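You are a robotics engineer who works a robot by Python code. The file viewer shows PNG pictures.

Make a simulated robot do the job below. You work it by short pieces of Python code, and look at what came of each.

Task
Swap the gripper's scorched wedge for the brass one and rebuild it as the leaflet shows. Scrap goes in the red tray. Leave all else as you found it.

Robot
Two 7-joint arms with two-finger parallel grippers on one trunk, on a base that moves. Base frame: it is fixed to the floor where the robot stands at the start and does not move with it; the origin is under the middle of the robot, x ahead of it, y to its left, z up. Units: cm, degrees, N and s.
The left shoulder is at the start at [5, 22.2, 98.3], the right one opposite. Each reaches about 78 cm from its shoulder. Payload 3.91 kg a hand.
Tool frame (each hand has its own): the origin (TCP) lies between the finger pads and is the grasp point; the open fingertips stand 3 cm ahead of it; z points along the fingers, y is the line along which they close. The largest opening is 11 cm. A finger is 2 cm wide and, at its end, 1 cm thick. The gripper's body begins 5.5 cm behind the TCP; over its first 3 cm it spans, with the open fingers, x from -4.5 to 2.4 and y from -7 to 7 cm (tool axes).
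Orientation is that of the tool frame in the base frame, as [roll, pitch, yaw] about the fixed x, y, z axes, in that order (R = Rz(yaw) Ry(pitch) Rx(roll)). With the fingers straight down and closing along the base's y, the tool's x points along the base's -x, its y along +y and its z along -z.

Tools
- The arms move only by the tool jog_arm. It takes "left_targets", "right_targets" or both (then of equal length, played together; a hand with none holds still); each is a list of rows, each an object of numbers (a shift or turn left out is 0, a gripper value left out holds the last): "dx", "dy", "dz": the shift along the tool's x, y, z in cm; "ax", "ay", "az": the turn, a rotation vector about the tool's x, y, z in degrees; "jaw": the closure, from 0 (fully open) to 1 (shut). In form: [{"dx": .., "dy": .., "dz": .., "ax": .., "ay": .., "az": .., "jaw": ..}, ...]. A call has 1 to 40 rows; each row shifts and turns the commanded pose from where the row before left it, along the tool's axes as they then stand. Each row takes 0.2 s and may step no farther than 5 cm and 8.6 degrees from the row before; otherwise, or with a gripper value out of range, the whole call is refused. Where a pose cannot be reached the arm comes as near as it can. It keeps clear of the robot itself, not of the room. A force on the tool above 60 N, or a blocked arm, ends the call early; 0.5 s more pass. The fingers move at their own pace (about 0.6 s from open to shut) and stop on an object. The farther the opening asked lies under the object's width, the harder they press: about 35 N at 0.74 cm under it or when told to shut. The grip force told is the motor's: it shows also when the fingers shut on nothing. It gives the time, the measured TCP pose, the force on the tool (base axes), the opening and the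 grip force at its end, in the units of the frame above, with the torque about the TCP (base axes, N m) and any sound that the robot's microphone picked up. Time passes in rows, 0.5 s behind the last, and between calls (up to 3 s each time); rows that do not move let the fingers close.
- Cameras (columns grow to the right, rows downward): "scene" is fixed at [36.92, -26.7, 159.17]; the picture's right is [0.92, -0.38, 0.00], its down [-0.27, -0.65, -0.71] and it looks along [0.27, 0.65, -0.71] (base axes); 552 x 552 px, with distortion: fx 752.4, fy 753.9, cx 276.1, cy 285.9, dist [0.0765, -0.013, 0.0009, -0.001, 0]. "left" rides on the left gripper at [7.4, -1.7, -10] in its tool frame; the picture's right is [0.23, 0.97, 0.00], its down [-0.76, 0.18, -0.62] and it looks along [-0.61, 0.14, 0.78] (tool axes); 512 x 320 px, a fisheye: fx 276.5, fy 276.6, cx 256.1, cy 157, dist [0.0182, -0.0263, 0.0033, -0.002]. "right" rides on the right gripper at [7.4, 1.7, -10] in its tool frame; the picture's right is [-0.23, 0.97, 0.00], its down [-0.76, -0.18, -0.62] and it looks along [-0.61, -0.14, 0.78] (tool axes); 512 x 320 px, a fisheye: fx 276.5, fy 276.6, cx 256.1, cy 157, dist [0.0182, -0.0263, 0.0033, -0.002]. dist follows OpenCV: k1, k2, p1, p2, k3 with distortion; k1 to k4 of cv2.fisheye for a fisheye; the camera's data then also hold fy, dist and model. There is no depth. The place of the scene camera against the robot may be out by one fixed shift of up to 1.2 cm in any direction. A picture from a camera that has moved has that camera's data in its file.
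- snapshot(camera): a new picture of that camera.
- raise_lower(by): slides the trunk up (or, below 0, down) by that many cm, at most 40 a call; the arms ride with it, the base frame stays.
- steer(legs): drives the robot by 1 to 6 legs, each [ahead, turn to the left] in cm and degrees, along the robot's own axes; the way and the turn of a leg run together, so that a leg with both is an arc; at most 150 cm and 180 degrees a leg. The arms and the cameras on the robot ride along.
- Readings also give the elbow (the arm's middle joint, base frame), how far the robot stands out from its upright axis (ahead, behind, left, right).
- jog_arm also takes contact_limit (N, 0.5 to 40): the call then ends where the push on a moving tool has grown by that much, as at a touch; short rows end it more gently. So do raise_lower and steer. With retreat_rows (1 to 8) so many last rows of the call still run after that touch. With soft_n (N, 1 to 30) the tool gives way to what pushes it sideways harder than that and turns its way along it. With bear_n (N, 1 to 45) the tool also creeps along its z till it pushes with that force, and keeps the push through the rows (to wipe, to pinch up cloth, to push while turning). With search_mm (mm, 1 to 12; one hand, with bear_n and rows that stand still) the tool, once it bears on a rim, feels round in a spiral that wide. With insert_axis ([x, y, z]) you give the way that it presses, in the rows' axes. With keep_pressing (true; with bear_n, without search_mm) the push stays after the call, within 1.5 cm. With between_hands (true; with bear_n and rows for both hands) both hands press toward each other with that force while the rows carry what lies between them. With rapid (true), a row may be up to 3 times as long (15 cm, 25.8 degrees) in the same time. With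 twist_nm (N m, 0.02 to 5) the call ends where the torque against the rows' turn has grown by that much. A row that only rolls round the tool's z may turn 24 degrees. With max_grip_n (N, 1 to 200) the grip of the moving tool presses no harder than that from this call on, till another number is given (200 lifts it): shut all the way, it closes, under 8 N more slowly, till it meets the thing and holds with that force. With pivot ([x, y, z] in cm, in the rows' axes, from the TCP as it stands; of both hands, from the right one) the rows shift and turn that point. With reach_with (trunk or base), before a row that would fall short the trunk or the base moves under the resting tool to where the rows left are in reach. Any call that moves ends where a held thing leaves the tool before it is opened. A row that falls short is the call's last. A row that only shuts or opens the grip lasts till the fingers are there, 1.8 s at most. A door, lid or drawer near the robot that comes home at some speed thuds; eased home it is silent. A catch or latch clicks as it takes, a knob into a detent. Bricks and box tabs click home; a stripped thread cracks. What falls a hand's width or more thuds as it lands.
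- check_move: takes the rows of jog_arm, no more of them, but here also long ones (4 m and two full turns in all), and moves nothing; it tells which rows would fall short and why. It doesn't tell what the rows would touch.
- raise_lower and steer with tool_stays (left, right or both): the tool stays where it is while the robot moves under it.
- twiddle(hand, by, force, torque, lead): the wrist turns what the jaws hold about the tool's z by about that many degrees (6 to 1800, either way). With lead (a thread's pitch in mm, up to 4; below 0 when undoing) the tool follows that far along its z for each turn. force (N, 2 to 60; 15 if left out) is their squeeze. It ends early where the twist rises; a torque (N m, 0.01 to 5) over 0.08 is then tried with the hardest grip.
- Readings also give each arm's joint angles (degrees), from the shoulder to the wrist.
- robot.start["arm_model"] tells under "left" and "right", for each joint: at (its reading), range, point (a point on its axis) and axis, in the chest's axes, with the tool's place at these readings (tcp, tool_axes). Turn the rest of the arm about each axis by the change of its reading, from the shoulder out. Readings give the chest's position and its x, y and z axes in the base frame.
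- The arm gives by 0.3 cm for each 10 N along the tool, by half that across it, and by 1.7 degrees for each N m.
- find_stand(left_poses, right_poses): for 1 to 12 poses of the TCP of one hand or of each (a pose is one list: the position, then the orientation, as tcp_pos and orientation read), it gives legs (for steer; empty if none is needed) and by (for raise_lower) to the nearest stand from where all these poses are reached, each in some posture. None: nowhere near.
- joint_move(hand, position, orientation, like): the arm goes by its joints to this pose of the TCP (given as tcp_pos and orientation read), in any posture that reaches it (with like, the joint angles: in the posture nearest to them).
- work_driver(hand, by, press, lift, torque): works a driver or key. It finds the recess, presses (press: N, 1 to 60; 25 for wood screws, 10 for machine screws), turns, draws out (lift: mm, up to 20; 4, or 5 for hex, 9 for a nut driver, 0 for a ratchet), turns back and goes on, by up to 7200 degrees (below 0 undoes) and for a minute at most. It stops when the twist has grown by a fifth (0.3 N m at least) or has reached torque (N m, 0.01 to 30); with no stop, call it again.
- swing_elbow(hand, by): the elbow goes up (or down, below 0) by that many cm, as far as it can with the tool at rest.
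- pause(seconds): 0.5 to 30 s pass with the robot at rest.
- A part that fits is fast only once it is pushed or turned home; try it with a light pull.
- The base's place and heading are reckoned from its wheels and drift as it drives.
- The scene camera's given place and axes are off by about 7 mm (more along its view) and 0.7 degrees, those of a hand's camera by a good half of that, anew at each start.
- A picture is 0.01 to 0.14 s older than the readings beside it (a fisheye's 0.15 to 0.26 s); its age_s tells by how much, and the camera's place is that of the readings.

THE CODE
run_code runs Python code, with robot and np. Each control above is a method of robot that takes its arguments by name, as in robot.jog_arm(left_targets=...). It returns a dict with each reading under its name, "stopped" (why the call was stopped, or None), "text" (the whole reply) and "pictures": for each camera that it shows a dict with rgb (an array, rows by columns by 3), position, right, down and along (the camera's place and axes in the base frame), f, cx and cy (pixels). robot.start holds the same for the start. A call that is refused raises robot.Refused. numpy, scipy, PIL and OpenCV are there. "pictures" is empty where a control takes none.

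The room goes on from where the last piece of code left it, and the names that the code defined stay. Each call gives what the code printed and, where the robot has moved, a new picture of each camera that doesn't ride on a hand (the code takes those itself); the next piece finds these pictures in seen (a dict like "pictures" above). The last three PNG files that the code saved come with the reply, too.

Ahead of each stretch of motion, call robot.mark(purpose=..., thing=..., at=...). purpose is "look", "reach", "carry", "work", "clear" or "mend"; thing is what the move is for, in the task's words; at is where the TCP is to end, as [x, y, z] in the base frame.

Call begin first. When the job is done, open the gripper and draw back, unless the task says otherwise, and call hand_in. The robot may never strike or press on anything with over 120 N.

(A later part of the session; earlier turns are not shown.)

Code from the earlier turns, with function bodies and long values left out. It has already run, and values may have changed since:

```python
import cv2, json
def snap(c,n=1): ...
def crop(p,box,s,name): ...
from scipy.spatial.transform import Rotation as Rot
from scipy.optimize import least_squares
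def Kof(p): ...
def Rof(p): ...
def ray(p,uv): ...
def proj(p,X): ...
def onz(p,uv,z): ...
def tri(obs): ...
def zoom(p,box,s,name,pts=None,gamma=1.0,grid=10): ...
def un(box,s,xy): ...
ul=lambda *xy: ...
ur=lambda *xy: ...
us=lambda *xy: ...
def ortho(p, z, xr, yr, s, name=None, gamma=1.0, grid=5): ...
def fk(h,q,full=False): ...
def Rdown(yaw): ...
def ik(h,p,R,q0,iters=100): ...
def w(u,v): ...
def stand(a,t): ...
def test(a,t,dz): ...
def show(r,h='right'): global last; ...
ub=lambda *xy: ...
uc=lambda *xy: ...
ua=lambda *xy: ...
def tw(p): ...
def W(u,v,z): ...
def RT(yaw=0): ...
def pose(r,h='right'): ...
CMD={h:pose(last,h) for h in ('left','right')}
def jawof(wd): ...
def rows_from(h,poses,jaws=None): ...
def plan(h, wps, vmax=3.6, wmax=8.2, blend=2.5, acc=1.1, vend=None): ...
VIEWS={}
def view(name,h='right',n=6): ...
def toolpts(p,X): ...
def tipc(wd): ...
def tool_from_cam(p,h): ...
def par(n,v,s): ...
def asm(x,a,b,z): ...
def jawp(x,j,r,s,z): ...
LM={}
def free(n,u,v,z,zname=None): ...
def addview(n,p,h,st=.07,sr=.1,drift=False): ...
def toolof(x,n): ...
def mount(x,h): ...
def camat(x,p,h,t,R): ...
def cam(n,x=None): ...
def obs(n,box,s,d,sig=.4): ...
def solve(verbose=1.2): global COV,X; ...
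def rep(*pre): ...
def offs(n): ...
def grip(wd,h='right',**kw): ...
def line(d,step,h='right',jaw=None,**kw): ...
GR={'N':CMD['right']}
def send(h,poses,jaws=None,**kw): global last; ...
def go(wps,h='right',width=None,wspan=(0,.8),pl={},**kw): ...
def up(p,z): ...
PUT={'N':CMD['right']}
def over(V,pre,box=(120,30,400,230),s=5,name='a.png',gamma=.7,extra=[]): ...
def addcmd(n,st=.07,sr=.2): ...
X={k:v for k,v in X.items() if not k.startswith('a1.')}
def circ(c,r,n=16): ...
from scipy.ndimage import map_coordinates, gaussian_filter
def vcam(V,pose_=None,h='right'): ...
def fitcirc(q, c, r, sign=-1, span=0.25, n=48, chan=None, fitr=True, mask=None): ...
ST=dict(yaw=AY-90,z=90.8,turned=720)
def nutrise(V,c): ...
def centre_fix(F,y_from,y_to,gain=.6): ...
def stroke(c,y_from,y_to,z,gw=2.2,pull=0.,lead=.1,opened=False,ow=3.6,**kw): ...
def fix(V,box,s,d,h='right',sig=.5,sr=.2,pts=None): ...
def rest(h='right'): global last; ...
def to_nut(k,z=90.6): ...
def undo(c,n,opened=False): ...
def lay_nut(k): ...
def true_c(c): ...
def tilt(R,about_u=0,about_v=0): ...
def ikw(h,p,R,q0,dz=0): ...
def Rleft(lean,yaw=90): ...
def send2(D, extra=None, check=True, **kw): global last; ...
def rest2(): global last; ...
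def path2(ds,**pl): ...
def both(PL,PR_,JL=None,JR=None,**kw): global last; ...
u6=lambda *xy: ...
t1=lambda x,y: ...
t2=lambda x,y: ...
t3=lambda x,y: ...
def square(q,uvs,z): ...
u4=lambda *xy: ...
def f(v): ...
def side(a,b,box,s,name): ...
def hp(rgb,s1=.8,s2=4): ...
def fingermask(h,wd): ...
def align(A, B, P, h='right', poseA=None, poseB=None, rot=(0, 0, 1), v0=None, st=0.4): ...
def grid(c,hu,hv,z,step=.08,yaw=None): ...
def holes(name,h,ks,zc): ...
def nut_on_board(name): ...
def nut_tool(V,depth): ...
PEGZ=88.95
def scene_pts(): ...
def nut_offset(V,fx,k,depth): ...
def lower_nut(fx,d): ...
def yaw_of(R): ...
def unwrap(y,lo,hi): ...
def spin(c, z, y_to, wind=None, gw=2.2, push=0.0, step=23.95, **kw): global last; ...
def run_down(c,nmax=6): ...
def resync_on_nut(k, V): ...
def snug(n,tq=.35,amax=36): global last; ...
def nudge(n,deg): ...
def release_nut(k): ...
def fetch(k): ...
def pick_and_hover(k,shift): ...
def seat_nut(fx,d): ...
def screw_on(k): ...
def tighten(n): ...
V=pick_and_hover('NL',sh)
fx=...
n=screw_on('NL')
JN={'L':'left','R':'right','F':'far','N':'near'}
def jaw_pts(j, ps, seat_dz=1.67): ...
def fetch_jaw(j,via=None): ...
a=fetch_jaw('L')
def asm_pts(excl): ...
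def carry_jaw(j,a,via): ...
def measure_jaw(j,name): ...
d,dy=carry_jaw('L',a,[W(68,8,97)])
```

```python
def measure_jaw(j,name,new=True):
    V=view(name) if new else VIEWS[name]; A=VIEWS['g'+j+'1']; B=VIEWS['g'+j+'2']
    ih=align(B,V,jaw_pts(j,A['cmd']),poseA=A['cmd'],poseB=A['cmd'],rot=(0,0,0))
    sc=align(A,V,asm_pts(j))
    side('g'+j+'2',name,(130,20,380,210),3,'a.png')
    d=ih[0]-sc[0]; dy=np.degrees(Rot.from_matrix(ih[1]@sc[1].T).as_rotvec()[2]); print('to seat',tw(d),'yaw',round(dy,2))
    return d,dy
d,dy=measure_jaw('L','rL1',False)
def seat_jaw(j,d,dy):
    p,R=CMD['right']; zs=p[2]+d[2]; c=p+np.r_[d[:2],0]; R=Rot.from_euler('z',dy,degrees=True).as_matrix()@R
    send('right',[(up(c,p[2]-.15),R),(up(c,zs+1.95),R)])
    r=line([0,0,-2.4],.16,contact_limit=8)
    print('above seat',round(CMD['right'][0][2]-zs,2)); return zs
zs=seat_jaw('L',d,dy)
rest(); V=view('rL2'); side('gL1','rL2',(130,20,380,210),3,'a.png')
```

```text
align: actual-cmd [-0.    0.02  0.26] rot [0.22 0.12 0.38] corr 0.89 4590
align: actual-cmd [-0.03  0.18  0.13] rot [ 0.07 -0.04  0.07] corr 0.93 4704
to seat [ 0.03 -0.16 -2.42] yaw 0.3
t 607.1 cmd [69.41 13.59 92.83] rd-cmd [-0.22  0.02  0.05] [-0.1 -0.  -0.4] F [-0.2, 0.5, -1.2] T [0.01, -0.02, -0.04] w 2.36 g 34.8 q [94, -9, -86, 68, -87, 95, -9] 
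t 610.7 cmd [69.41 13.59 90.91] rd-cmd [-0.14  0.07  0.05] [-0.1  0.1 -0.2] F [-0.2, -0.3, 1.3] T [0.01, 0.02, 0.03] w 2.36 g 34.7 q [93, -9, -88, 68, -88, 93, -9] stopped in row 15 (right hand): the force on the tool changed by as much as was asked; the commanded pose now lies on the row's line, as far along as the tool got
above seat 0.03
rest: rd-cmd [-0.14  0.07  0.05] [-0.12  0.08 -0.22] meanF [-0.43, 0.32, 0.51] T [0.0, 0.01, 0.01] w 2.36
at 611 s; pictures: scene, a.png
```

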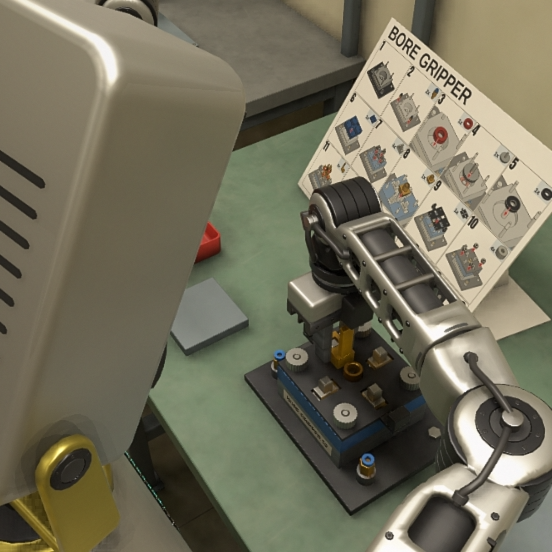

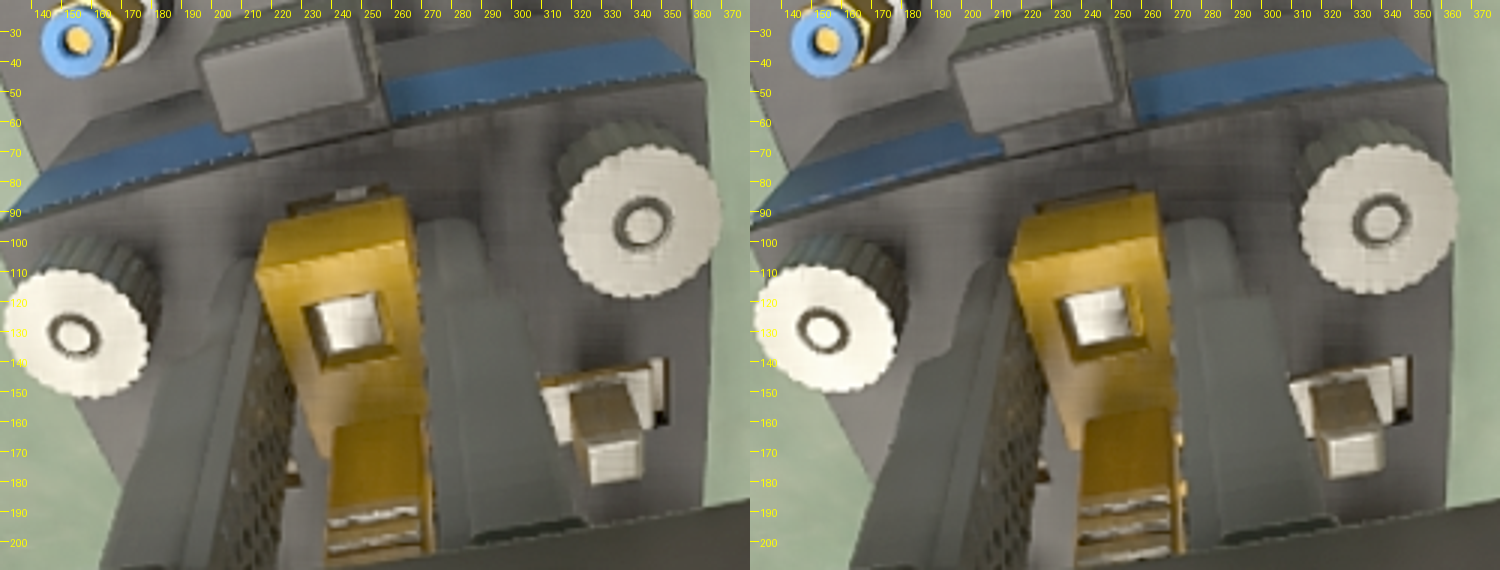

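```python
def release_jaw(j,shift=(0,0,0)):
    p,R=CMD['right']; p=p+R@np.array(shift,float)
    robot.mark(purpose='clear',thing=JN[j]+' jaw of the gripper',at=up(p,98.5).round(1).tolist())
    send('right',[(p,R),(p,R),(p,R)] if np.any(shift) else [(p,R)],[None,None,jawof(3.6)] if np.any(shift) else [jawof(3.6)])
    V=view('r'+j+'3'); side('g'+j+'0','r'+j+'3',(130,20,380,210),3,'b.png')
release_jaw('L',(0,-.07,0))
p,R=CMD['right']
a=fetch_jaw('R',via=[(up(p,100.5),R)])
```

```text
t 612.1 cmd [69.34 13.59 90.91] rd-cmd [-0.12  0.03  0.07] [-0.1 -0.   0.3] F [0.0, 0.9, -0.4] T [-0.02, 0.0, 0.03] w 3.57 g 0.0 q [93, -9, -88, 69, -88, 93, -9] 
t 616.8 cmd [ 61.5  -28.    85.97] rd-cmd [-0.28  0.02  0.09] [ 0.  -0.   0.1] F [0.5, 0.3, 0.1] T [0.05, 0.01, 0.0] w 3.57 g 0.0 q [81, 79, -85, 133, -94, 88, -32] 
rest: rd-cmd [-0.29  0.03  0.12] [ 0.   -0.    0.08] meanF [-0.25, -0.33, 0.1] T [-0.02, 0.01, -0.01] w 3.57
align: actual-cmd [0.01 0.24 0.13] rot [-0.31  0.05 -0.22] corr 0.93 8334
at 617 s; pictures: scene, b.png, a.png
```

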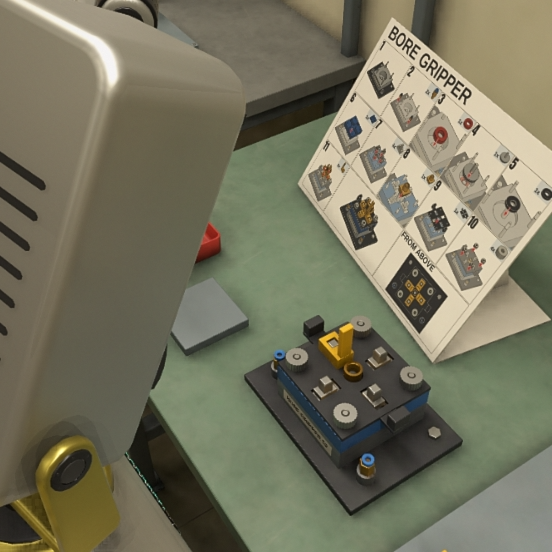

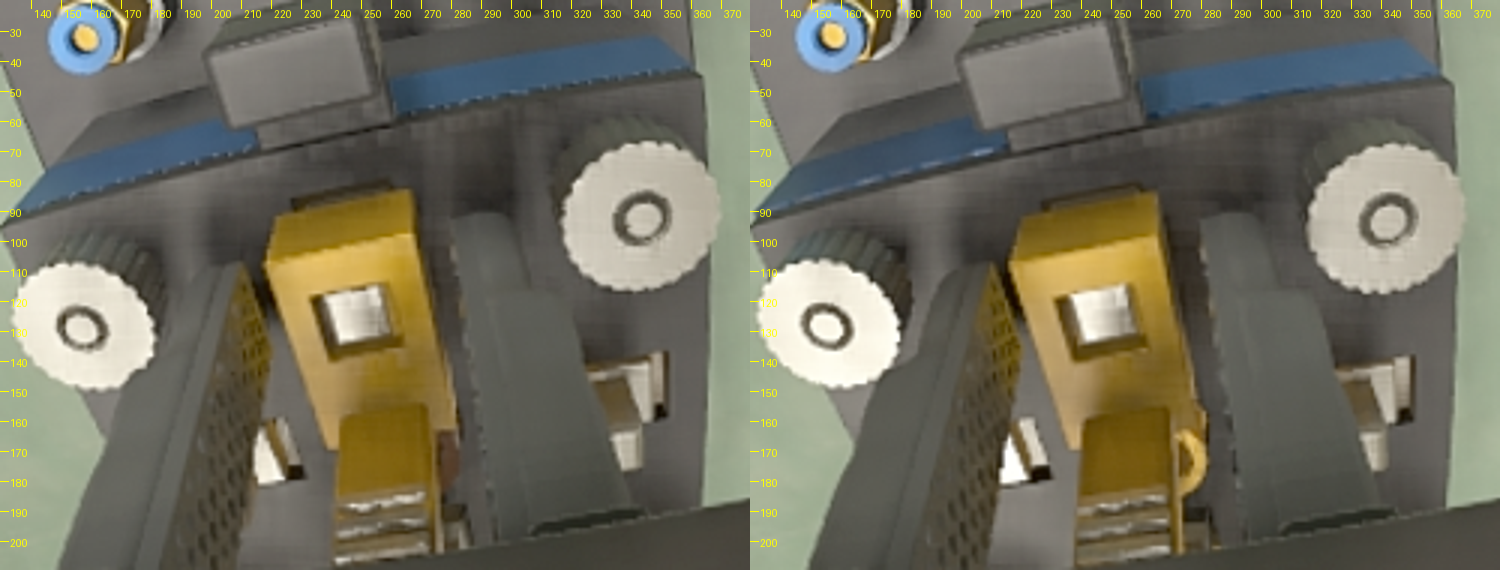

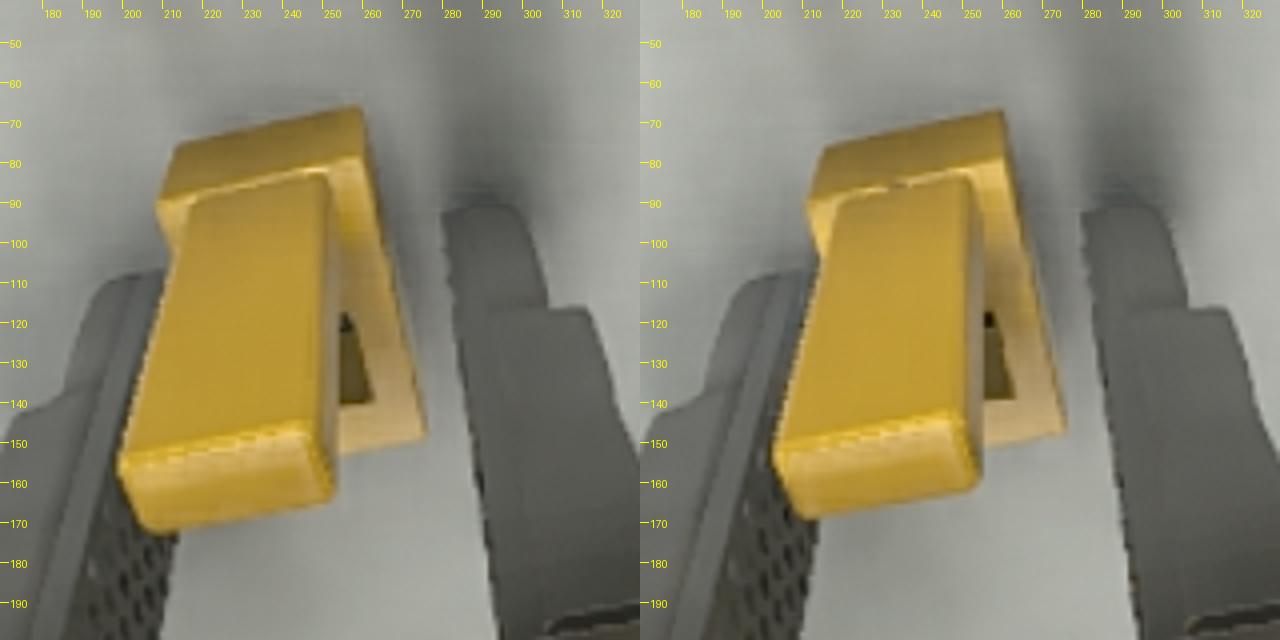

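```python
d,dy=carry_jaw('R',a,[W(68.5,1,96.5)])
```

```text
t 618.0 cmd [ 61.5  -28.    85.84] rd-cmd [-0.15 -0.08  0.03] [ 0.  -0.   0.1] F [-1.1, 1.3, 2.3] T [0.01, 0.06, 0.02] w 2.35 g 27.8 q [81, 79, -85, 132, -94, 88, -33] 
t 621.9 cmd [69.45  5.75 93.3 ] rd-cmd [-0.18 -0.06  0.09] [-0.   0.1 -0. ] F [0.9, 0.2, -0.9] T [-0.04, -0.02, 0.0] w 2.35 g 28.4 q [95, 7, -85, 86, -86, 96, -6] 
rest: rd-cmd [-0.18 -0.05  0.11] [-0.02  0.1   0.08] meanF [0.32, 0.1, -1.87] T [-0.03, 0.01, 0.01] w 2.35
align: actual-cmd [-0.    0.07  0.29] rot [-0.29  0.09 -0.08] corr 0.78 6034
align: actual-cmd [-0.1   0.35  0.05] rot [-5.02 -1.21  0.74] corr 0.82 3248
to seat [ 0.1  -0.28 -2.31] yaw -0.82
at 622 s; pictures: scene, a.png
```

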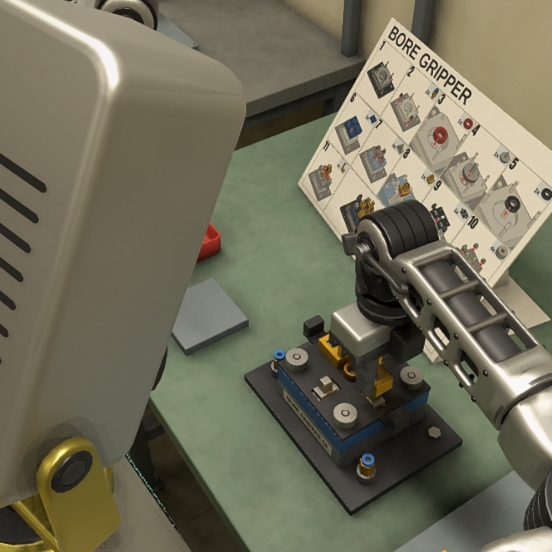

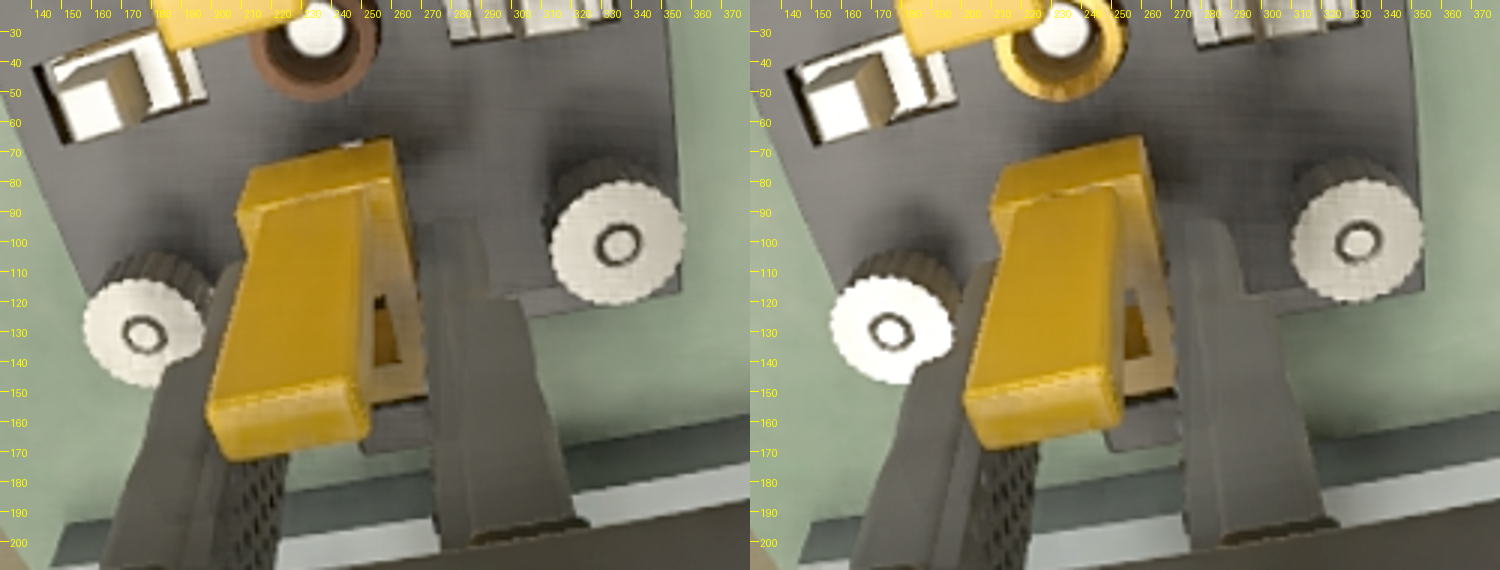

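```python
def align(A,B,P,h='right',poseA=None,poseB=None,rot=(0,0,1),v0=None,st=.4,maskA=None,maskB=None):
    poseA=poseA or A['cmd']; poseB=poseB or B['cmd']; P=np.array(P)
    ua=proj(vcam(A,poseA,h),P); ub=proj(vcam(B,poseB,h),P); ok=np.ones(len(P),bool)
    for uv,V,mk in ((ua,A,maskA),(ub,B,maskB)):
        ok&=(uv[:,0]>5)&(uv[:,0]<506)&(uv[:,1]>4)&(uv[:,1]<300); m=fingermask(h,V['width'])
        if mk is not None: m=m|mk
        m=cv2.dilate(m,np.ones((5,5),np.uint8)); ok&=m[np.clip(uv[:,1].astype(int),0,319),np.clip(uv[:,0].astype(int),0,511)]==0
    P=P[ok]; ua=ua[ok]; v=np.zeros(6) if v0 is None else np.array(v0,float)
    for s1 in (2.5,1.5,.8):
        IA=map_coordinates(hp(A['rgb'],s1,s1*4),[ua[:,1],ua[:,0]],order=1); G=hp(B['rgb'],s1,s1*4)
        def f(v):
            R=Rot.from_rotvec(v[3:],degrees=True).as_matrix()@poseB[1]; uv=proj(camat(X,B,h,poseB[0]+v[:3],R),P)
            e=(map_coordinates(G,[uv[:,1],uv[:,0]],order=1,mode='nearest')-IA)/.4; e=np.sign(e)*np.sqrt(8*(np.sqrt(1+e*e/4)-1))
            return np.r_[e*np.sqrt(100/len(P)),v[:3]/st,v[3:]/np.where(rot,.5,.2)]
        v=least_squares(f,v,x_scale=.1,jac=lambda v:np.array([(f(v+e*.02)-f(v-e*.02))/.04 for e in np.eye(6)]).T,max_nfev=15).x
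    R=Rot.from_rotvec(v[3:],degrees=True).as_matrix()@poseB[1]; uv=proj(camat(X,B,h,poseB[0]+v[:3],R),P)
    print('align: actual-cmd',tw(v[:3]),'rot',tw(v[3:]),'corr',np.corrcoef(map_coordinates(G,[uv[:,1],uv[:,0]],order=1,mode='nearest'),IA)[0,1].round(2),len(P))
    return poseB[0]+v[:3],R
def asm_pts(j):
    P=[]; on={'L':'','R':'L','F':'LR','N':'LRF'}[j]
    for k in ('NR','FR','NL','FL'):
        g=grid(LM['nut'+k](X),1.6,1.6,88.8,.06); P.append(g[np.linalg.norm(g[:,:2]-LM['nut'+k](X)[:2],axis=1)<1.6])
    for s in 'LR': P+= [grid(LM['fit'+s](X),.85,.85,84.64,.07)]
    for k in 'LRFN':
        if k!=j and k not in on: P.append(grid(LM['peg'+k](X),.65,.65,PEGZ,.05))
    return np.vstack(P)
def jawmask(j):
    V=VIEWS['g'+j+'1']; m=np.zeros((320,512),np.uint8)
    cv2.fillConvexPoly(m,cv2.convexHull(proj(vcam(V),jaw_pts(j,V['cmd'])).round().astype(np.int32)),1); return m
def measure_jaw(j,name,new=True):
    V=view(name) if new else VIEWS[name]; A=VIEWS['g'+j+'1']; B=VIEWS['g'+j+'2']; m=jawmask(j)
    ih=align(B,V,jaw_pts(j,A['cmd']),poseA=A['cmd'],poseB=A['cmd'],rot=(0,0,0))
    sc=align(A,V,asm_pts(j),maskA=m,maskB=m); s2=align(B,V,asm_pts(j),maskA=m,maskB=m)
    side('g'+j+'2',name,(130,20,380,210),3,'a.png')
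    # jaw's hole (3.3 cm under the TCP) now, against its seat
    hole=np.array([0,0,3.3]); Rih=A['cmd'][1].T@ih[1]; hin=ih[1].T@(A['cmd'][0]+A['cmd'][1]@hole-ih[0])
    d=A['cmd'][0]+A['cmd'][1]@hole-(sc[0]+sc[1]@hin); dy=np.degrees(Rot.from_matrix(ih[1]@sc[1].T).as_rotvec()[2]); print('to seat',tw(d),'yaw',round(dy,2))
    return d,dy
d,dy=measure_jaw('R','rR1',False)
```

```text
align: actual-cmd [-0.    0.06  0.26] rot [-0.12  0.05 -0.05] corr 0.78 6034
align: actual-cmd [ 0.02 -0.03  0.1 ] rot [-0.14 -0.15  0.07] corr 0.91 4276
align: actual-cmd [0.14 0.05 0.1 ] rot [ 0.03 -0.12  0.11] corr 0.97 4402
to seat [-0.04  0.09 -2.38] yaw -0.12
at 622 s; pictures: a.png
```

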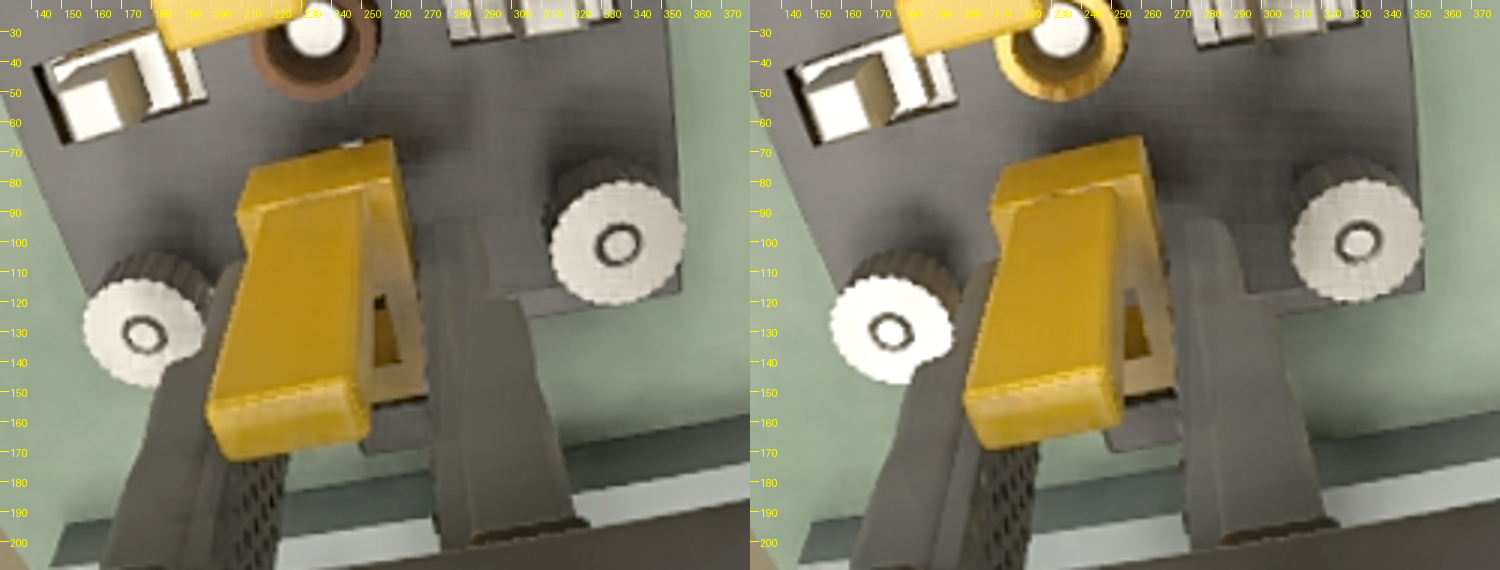

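```python
d=d+W(-.03,-.03,0)
zs=seat_jaw('R',d,dy)
rest(); d2,_=measure_jaw('R','rR2'); side('gR1','rR2',(130,20,380,210),3,'a.png')
```

```text
t 623.2 cmd [69.38  5.81 92.87] rd-cmd [-0.04 -0.03  0.  ] [-0.1  0.1  0.2] F [0.1, -0.2, -1.3] T [-0.01, -0.01, 0.0] w 2.35 g 28.5 q [94, 7, -86, 87, -86, 95, -6] 
t 626.7 cmd [69.38  5.81 90.76] rd-cmd [-0.07 -0.17  0.05] [ 0.  -0.   0.1] F [1.1, 1.6, 0.8] T [0.03, -0.01, 0.0] w 2.35 g 28.2 q [92, 7, -87, 88, -88, 93, -6] stopped in row 15 (right hand): the force on the tool changed by as much as was asked; the commanded pose now lies on the row's line, as far along as the tool got
above seat -0.16
rest: rd-cmd [-0.07 -0.17  0.05] [ 0.  -0.   0.1] meanF [0.96, 2.26, 0.07] T [0.0, -0.05, -0.06] w 2.35
align: actual-cmd [-0.03  0.05  0.22] rot [-0.08 -0.04 -0.12] corr 0.53 6034
align: actual-cmd [ 0.01 -0.1   0.26] rot [ 0.01 -0.17  0.15] corr 0.97 4495
align: actual-cmd [ 0.13 -0.01  0.27] rot [ 0.19 -0.14  0.17] corr 0.94 4259
to seat [ 0.02  0.09 -0.05] yaw -0.15
at 627 s; pictures: scene, a.png
```

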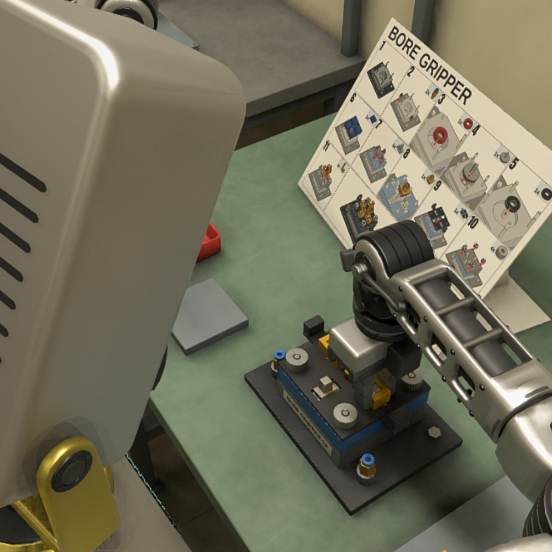

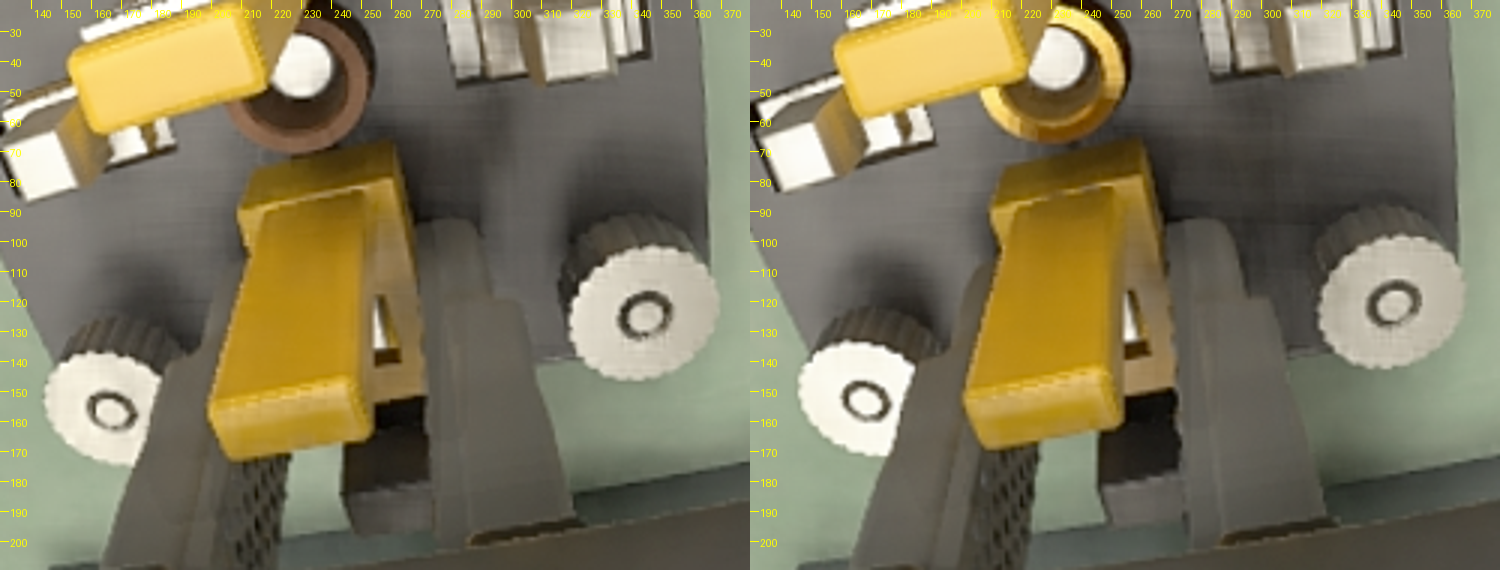

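```python
CMD['right']=(CMD['right'][0]+[0,0,.2],CMD['right'][1])
release_jaw('R',(.1,0,0))
p,R=CMD['right']
a=fetch_jaw('F',via=[(up(p,99),R)])
```

```text
t 628.1 cmd [69.38  5.91 90.96] rd-cmd [-0.38 -0.2   0.03] [-0.1 -0.2  0.1] F [1.2, -0.5, 0.1] T [0.03, -0.01, -0.02] w 3.54 g 0.0 q [92, 7, -87, 88, -88, 93, -6] 
t 632.4 cmd [ 62.2  -20.    85.99] rd-cmd [-0.16 -0.36  0.16] [-0.1  0.1  0.1] F [-0.8, -0.2, 0.8] T [0.01, -0.04, 0.04] w 3.54 g 0.1 q [80, 62, -83, 132, -95, 92, -107] 
rest: rd-cmd [-0.15 -0.36  0.16] [-0.12  0.08 -0.02] meanF [-0.19, -0.16, -0.01] T [0.01, 0.01, 0.0] w 3.54
align: actual-cmd [ 0.01 -0.1   0.23] rot [-0.13 -0.26 -0.3 ] corr 0.78 8334
at 633 s; pictures: scene, b.png, a.png
```

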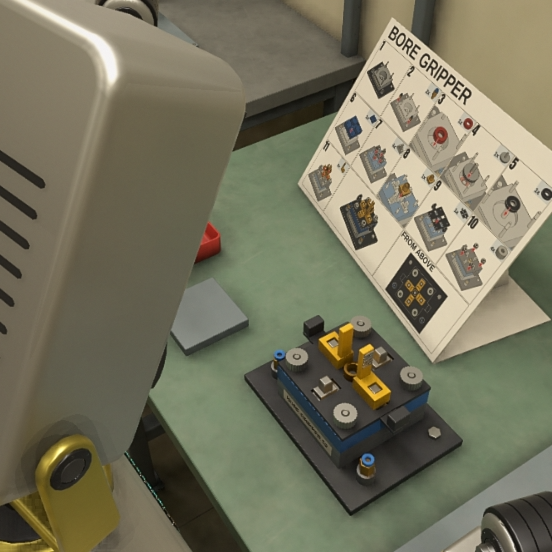

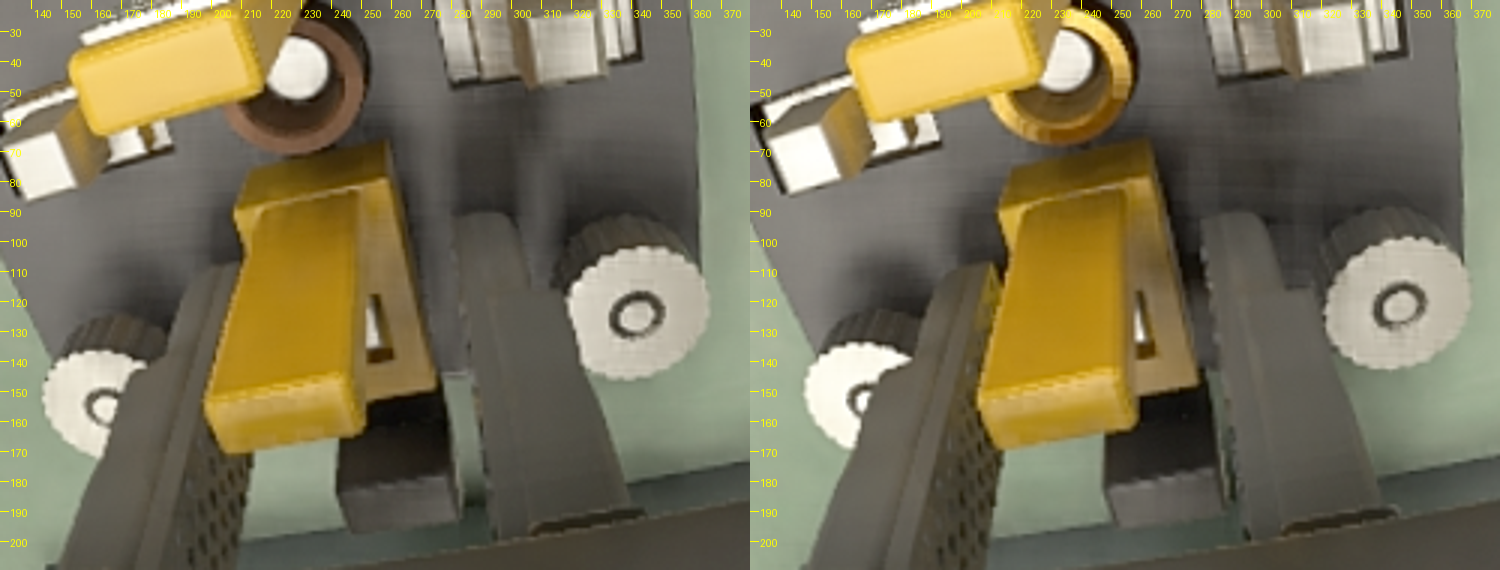

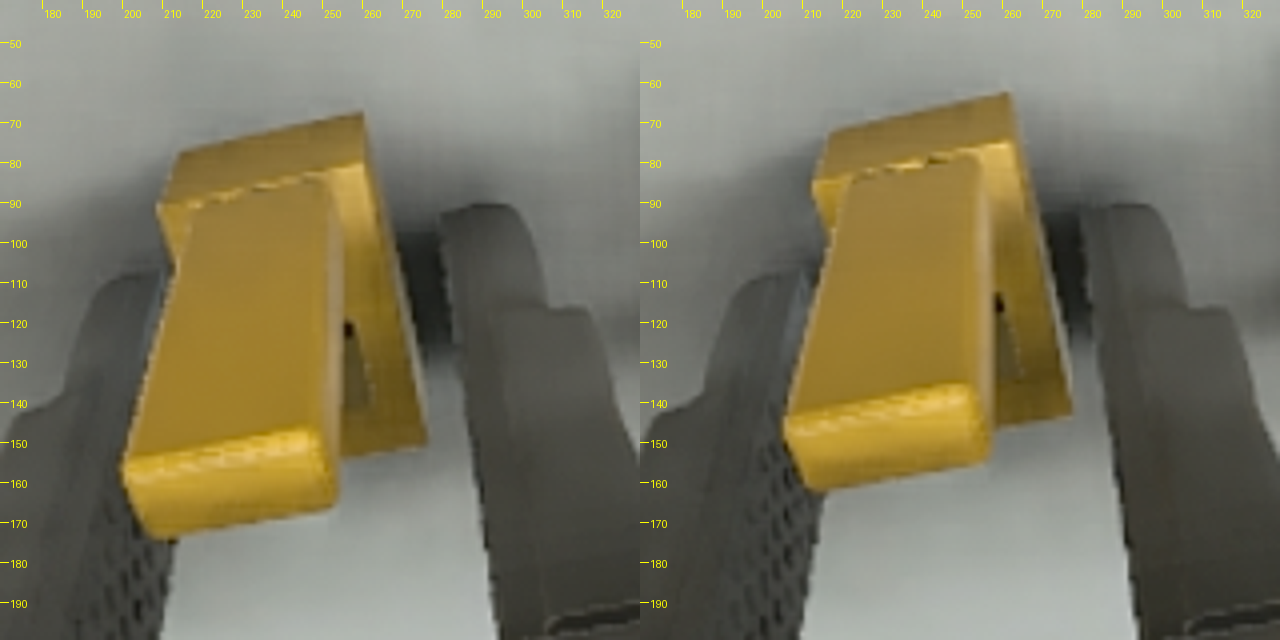

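```python
d,dy=carry_jaw('F',a,[W(74.8,2,97.5)])
```

```text
t 633.8 cmd [ 62.2  -20.    85.86] rd-cmd [-0.22 -0.03 -0.07] [-0.2  0.1 -0. ] F [0.4, -0.8, 3.1] T [0.01, 0.05, 0.03] w 2.36 g 34.9 q [79, 61, -83, 132, -96, 92, -106] 
t 637.5 cmd [73.48  9.79 93.3 ] rd-cmd [-0.02 -0.09 -0.2 ] [-0.1 -0.  -0. ] F [-0.1, -0.5, -2.4] T [0.03, 0.0, -0.02] w 2.36 g 34.7 q [94, -4, -84, 66, -89, 97, -106] 
rest: rd-cmd [-0.03 -0.09 -0.16] [-0.12  0.08 -0.02] meanF [-0.04, 0.07, -1.87] T [-0.03, -0.01, 0.0] w 2.36
align: actual-cmd [0.01 0.01 0.22] rot [ 0.04 -0.27 -0.06] corr 0.75 6121
align: actual-cmd [ 0.27 -0.14 -0.07] rot [ 0.1  -0.16 -0.19] corr 0.7 3222
align: actual-cmd [ 0.33 -0.01 -0.01] rot [ 0.01 -0.07 -0.16] corr 0.92 3348
to seat [-0.25  0.14 -2.26] yaw 0.13
at 638 s; pictures: scene, a.png
```

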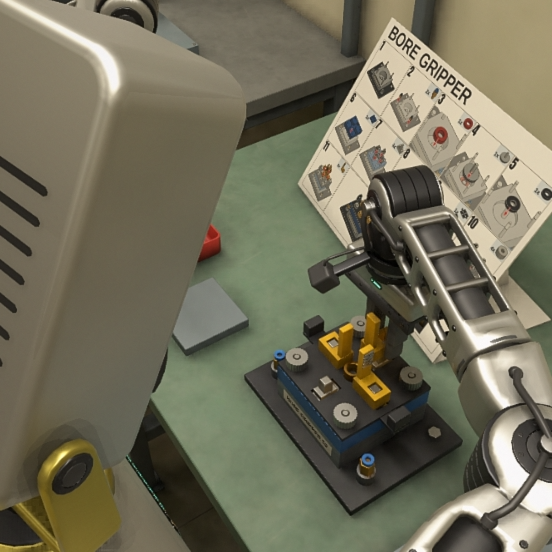

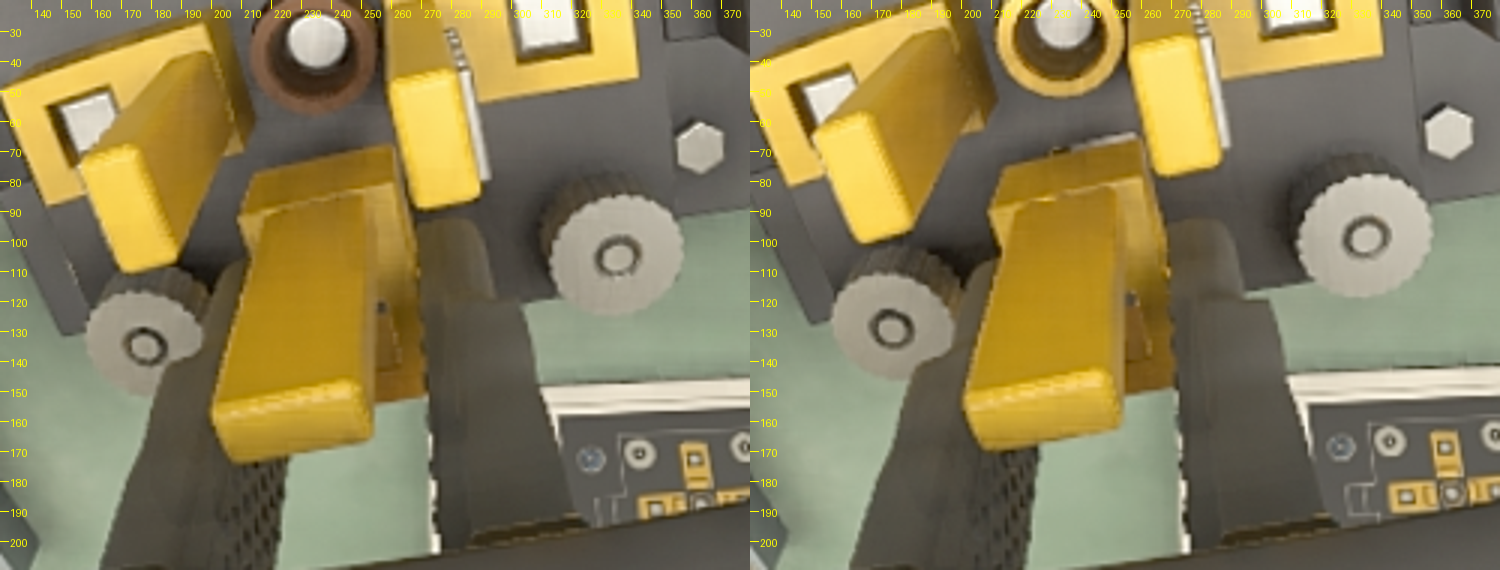

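```python
d=d+W(-.03,-.04,0)
zs=seat_jaw('F',d,dy)
rest(); d2,_=measure_jaw('F','rF2'); side('gF1','rF2',(130,20,380,210),3,'a.png')
```

```text
t 638.7 cmd [73.21  9.9  92.99] rd-cmd [ 0.09 -0.09 -0.26] [-0.2  0.1 -0.2] F [0.0, -0.5, -0.9] T [0.02, -0.01, 0.04] w 2.36 g 35.3 q [93, -4, -84, 67, -90, 97, -106] 
t 640.4 cmd [73.21  9.9  92.36] rd-cmd [-0.19  0.04  0.05] [-0.1 -0.  -0.2] F [-0.3, 0.5, 0.1] T [0.01, -0.03, 0.01] w 2.36 g 34.6 q [93, -4, -84, 68, -90, 96, -105] stopped in row 6 (right hand): the force on the tool changed by as much as was asked; the commanded pose now lies on the row's line, as far along as the tool got
above seat 1.32
rest: rd-cmd [-0.22 -0.04  0.17] [-0.2  -0.04 -0.15] meanF [0.24, 0.18, 0.6] T [0.0, -0.06, 0.0] w 2.36
align: actual-cmd [-0.    0.02  0.24] rot [ 0.08 -0.29 -0.08] corr 0.74 6121
align: actual-cmd [ 0.12 -0.16  0.22] rot [ 0.08 -0.09 -0.23] corr 0.71 3558
align: actual-cmd [ 0.18 -0.04  0.3 ] rot [ 0.07 -0.03 -0.26] corr 0.88 3136
to seat [ 0.17  0.07 -1.59] yaw 0.01
at 641 s; pictures: scene, a.png
```

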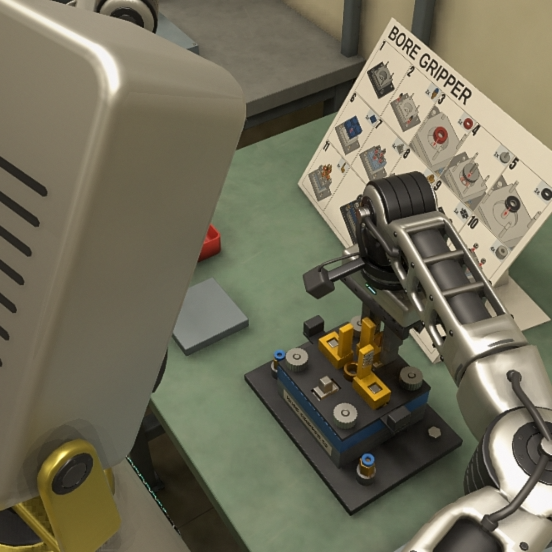

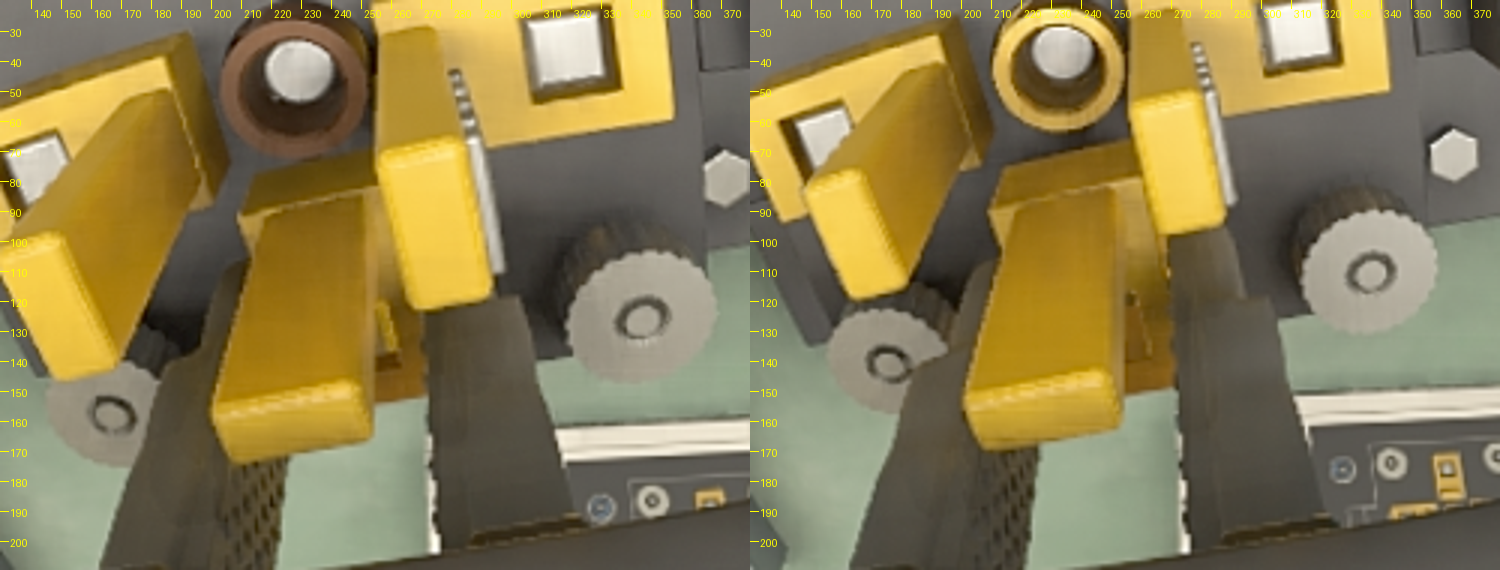

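```python
p,R=CMD['right']; zs=p[2]-1.59
robot.mark(purpose='mend',thing='far jaw of the gripper',at=up(p+W(.14,.03,0),zs).round(1).tolist())
send('right',[(p+W(.07,.015,.12),R),(p+W(.14,.03,.12),R)])
r=line([0,0,-2.15],.16,contact_limit=8); print('above seat',round(CMD['right'][0][2]-zs,2))
rest(); d2,_=measure_jaw('F','rF2'); side('gF1','rF2',(130,20,380,210),3,'a.png')
```

```text
t 641.4 cmd [73.35  9.93 92.48] rd-cmd [-0.2  -0.06 -0.02] [-0.2  0.1 -0.2] F [-0.1, -0.5, -1.4] T [-0.01, -0.03, 0.0] w 2.36 g 34.5 q [93, -4, -84, 67, -90, 97, -106] 
t 644.9 cmd [73.35  9.93 91.  ] rd-cmd [-0.11 -0.11  0.05] [-0.1 -0.  -0.2] F [0.6, 0.1, -0.4] T [0.0, 0.03, 0.0] w 2.36 g 34.8 q [91, -3, -85, 68, -91, 95, -105] stopped in row 14 (right hand): the force on the tool changed by as much as was asked; the commanded pose now lies on the row's line, as far along as the tool got
above seat 0.23
rest: rd-cmd [-0.16 -0.09  0.05] [-0.2  -0.04 -0.15] meanF [0.57, 0.13, 0.39] T [0.03, 0.02, -0.02] w 2.36
align: actual-cmd [-0.02  0.03  0.27] rot [ 0.01 -0.16  0.01] corr 0.36 6121
align: actual-cmd [ 0.11 -0.15 -0.06] rot [-0.04 -0.03 -0.22] corr 0.91 3610
align: actual-cmd [ 0.14 -0.06  0.04] rot [-0.03 -0.1  -0.2 ] corr 0.66 3169
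to seat [0.01 0.06 0.08] yaw 0.09
at 645 s; pictures: scene, a.png
```

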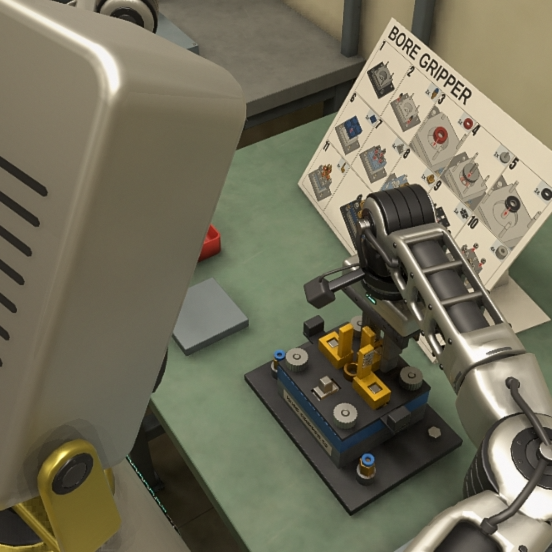

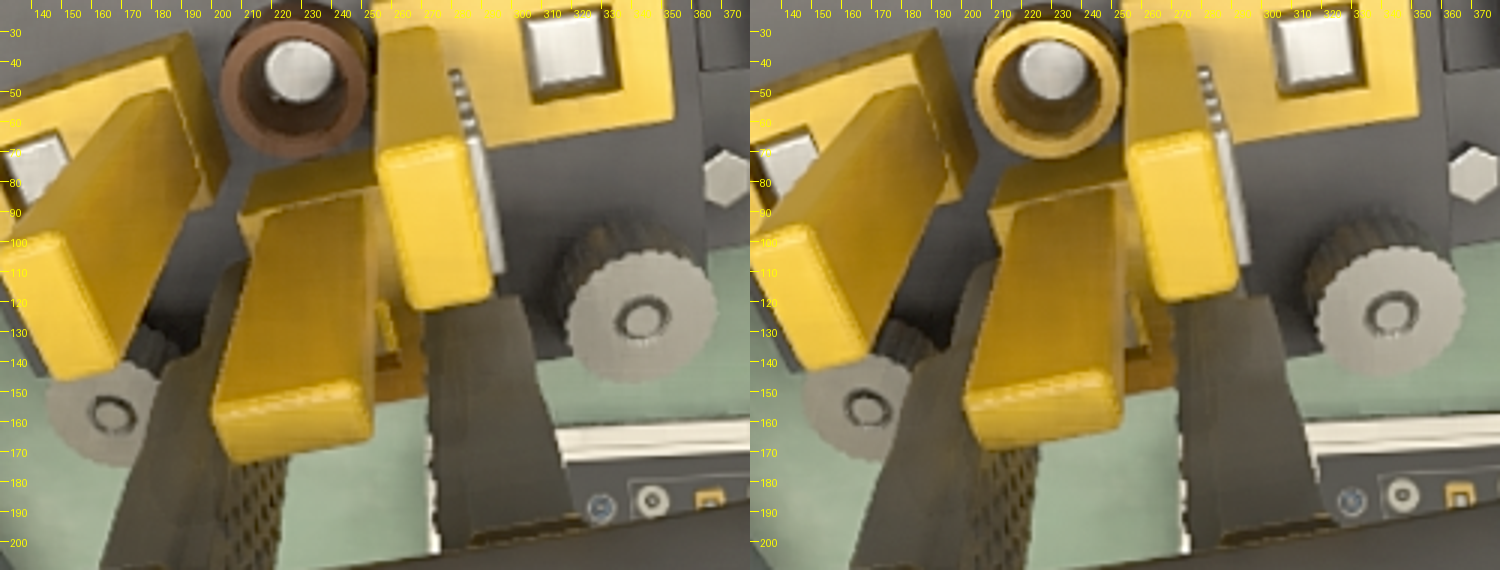

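```python
release_jaw('F')
p,R=CMD['right']; CMD['right']=(p+W(.08,-.1,0),R); p=CMD['right'][0]
a=fetch_jaw('N',via=[(up(p,100.5),R)])
assert np.linalg.norm(a[0]-CMD['right'][0])<.5
d,dy=carry_jaw('N',a,[W(64.2,2,97)])
```

```text
t 646.0 cmd [73.35  9.93 91.  ] rd-cmd [-0.33 -0.02 -0.07] [-0.2 -0.1  0.2] F [0.8, -0.8, 0.0] T [-0.01, -0.01, -0.01] w 3.56 g 0.1 q [91, -4, -85, 68, -91, 95, -106] 
t 649.7 cmd [ 61.   -13.5   86.01] rd-cmd [-0.26 -0.01 -0.04] [-0.   0.1 -0. ] F [0.4, 0.2, 0.0] T [0.05, -0.04, -0.04] w 3.56 g 0.0 q [84, 47, -89, 131, -95, 90, -93] 
rest: rd-cmd [-0.26 -0.01 -0.01] [-0.02  0.1  -0.02] meanF [-0.12, -0.05, -0.44] T [0.0, -0.01, 0.01] w 3.56
align: actual-cmd [-0.07  0.1   0.03] rot [-0.02 -0.   -0.12] corr 0.87 6998
t 650.9 cmd [ 61.   -13.5   85.88] rd-cmd [-0.21 -0.08  0.01] [ 0.1  0.1 -0. ] F [-0.9, -0.2, 0.3] T [0.02, 0.01, 0.01] w 2.35 g 28.2 q [84, 48, -89, 131, -96, 90, -93] 
t 654.1 cmd [65.48  9.71 93.3 ] rd-cmd [-0.26 -0.01 -0.02] [-0.   0.1 -0.1] F [-0.3, 0.0, -1.6] T [-0.01, 0.02, -0.03] w 2.36 g 28.6 q [94, 0, -86, 87, -86, 94, -89] 
rest: rd-cmd [-0.26  0.   -0.01] [-0.02  0.1  -0.02] meanF [-0.02, 0.21, -1.47] T [-0.01, 0.02, -0.02] w 2.36
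align: actual-cmd [-0.03  0.03  0.35] rot [ 0.02  0.12 -0.03] corr 0.79 4583
align: actual-cmd [-0.06  0.01 -0.  ] rot [-0.06  0.14 -0.15] corr 0.92 5263
align: actual-cmd [-0.    0.07  0.19] rot [ 0.06 -0.   -0.11] corr 0.97 5505
to seat [ 0.03  0.02 -2.2 ] yaw 0.12
at 655 s; pictures: scene, b.png, a.png
```

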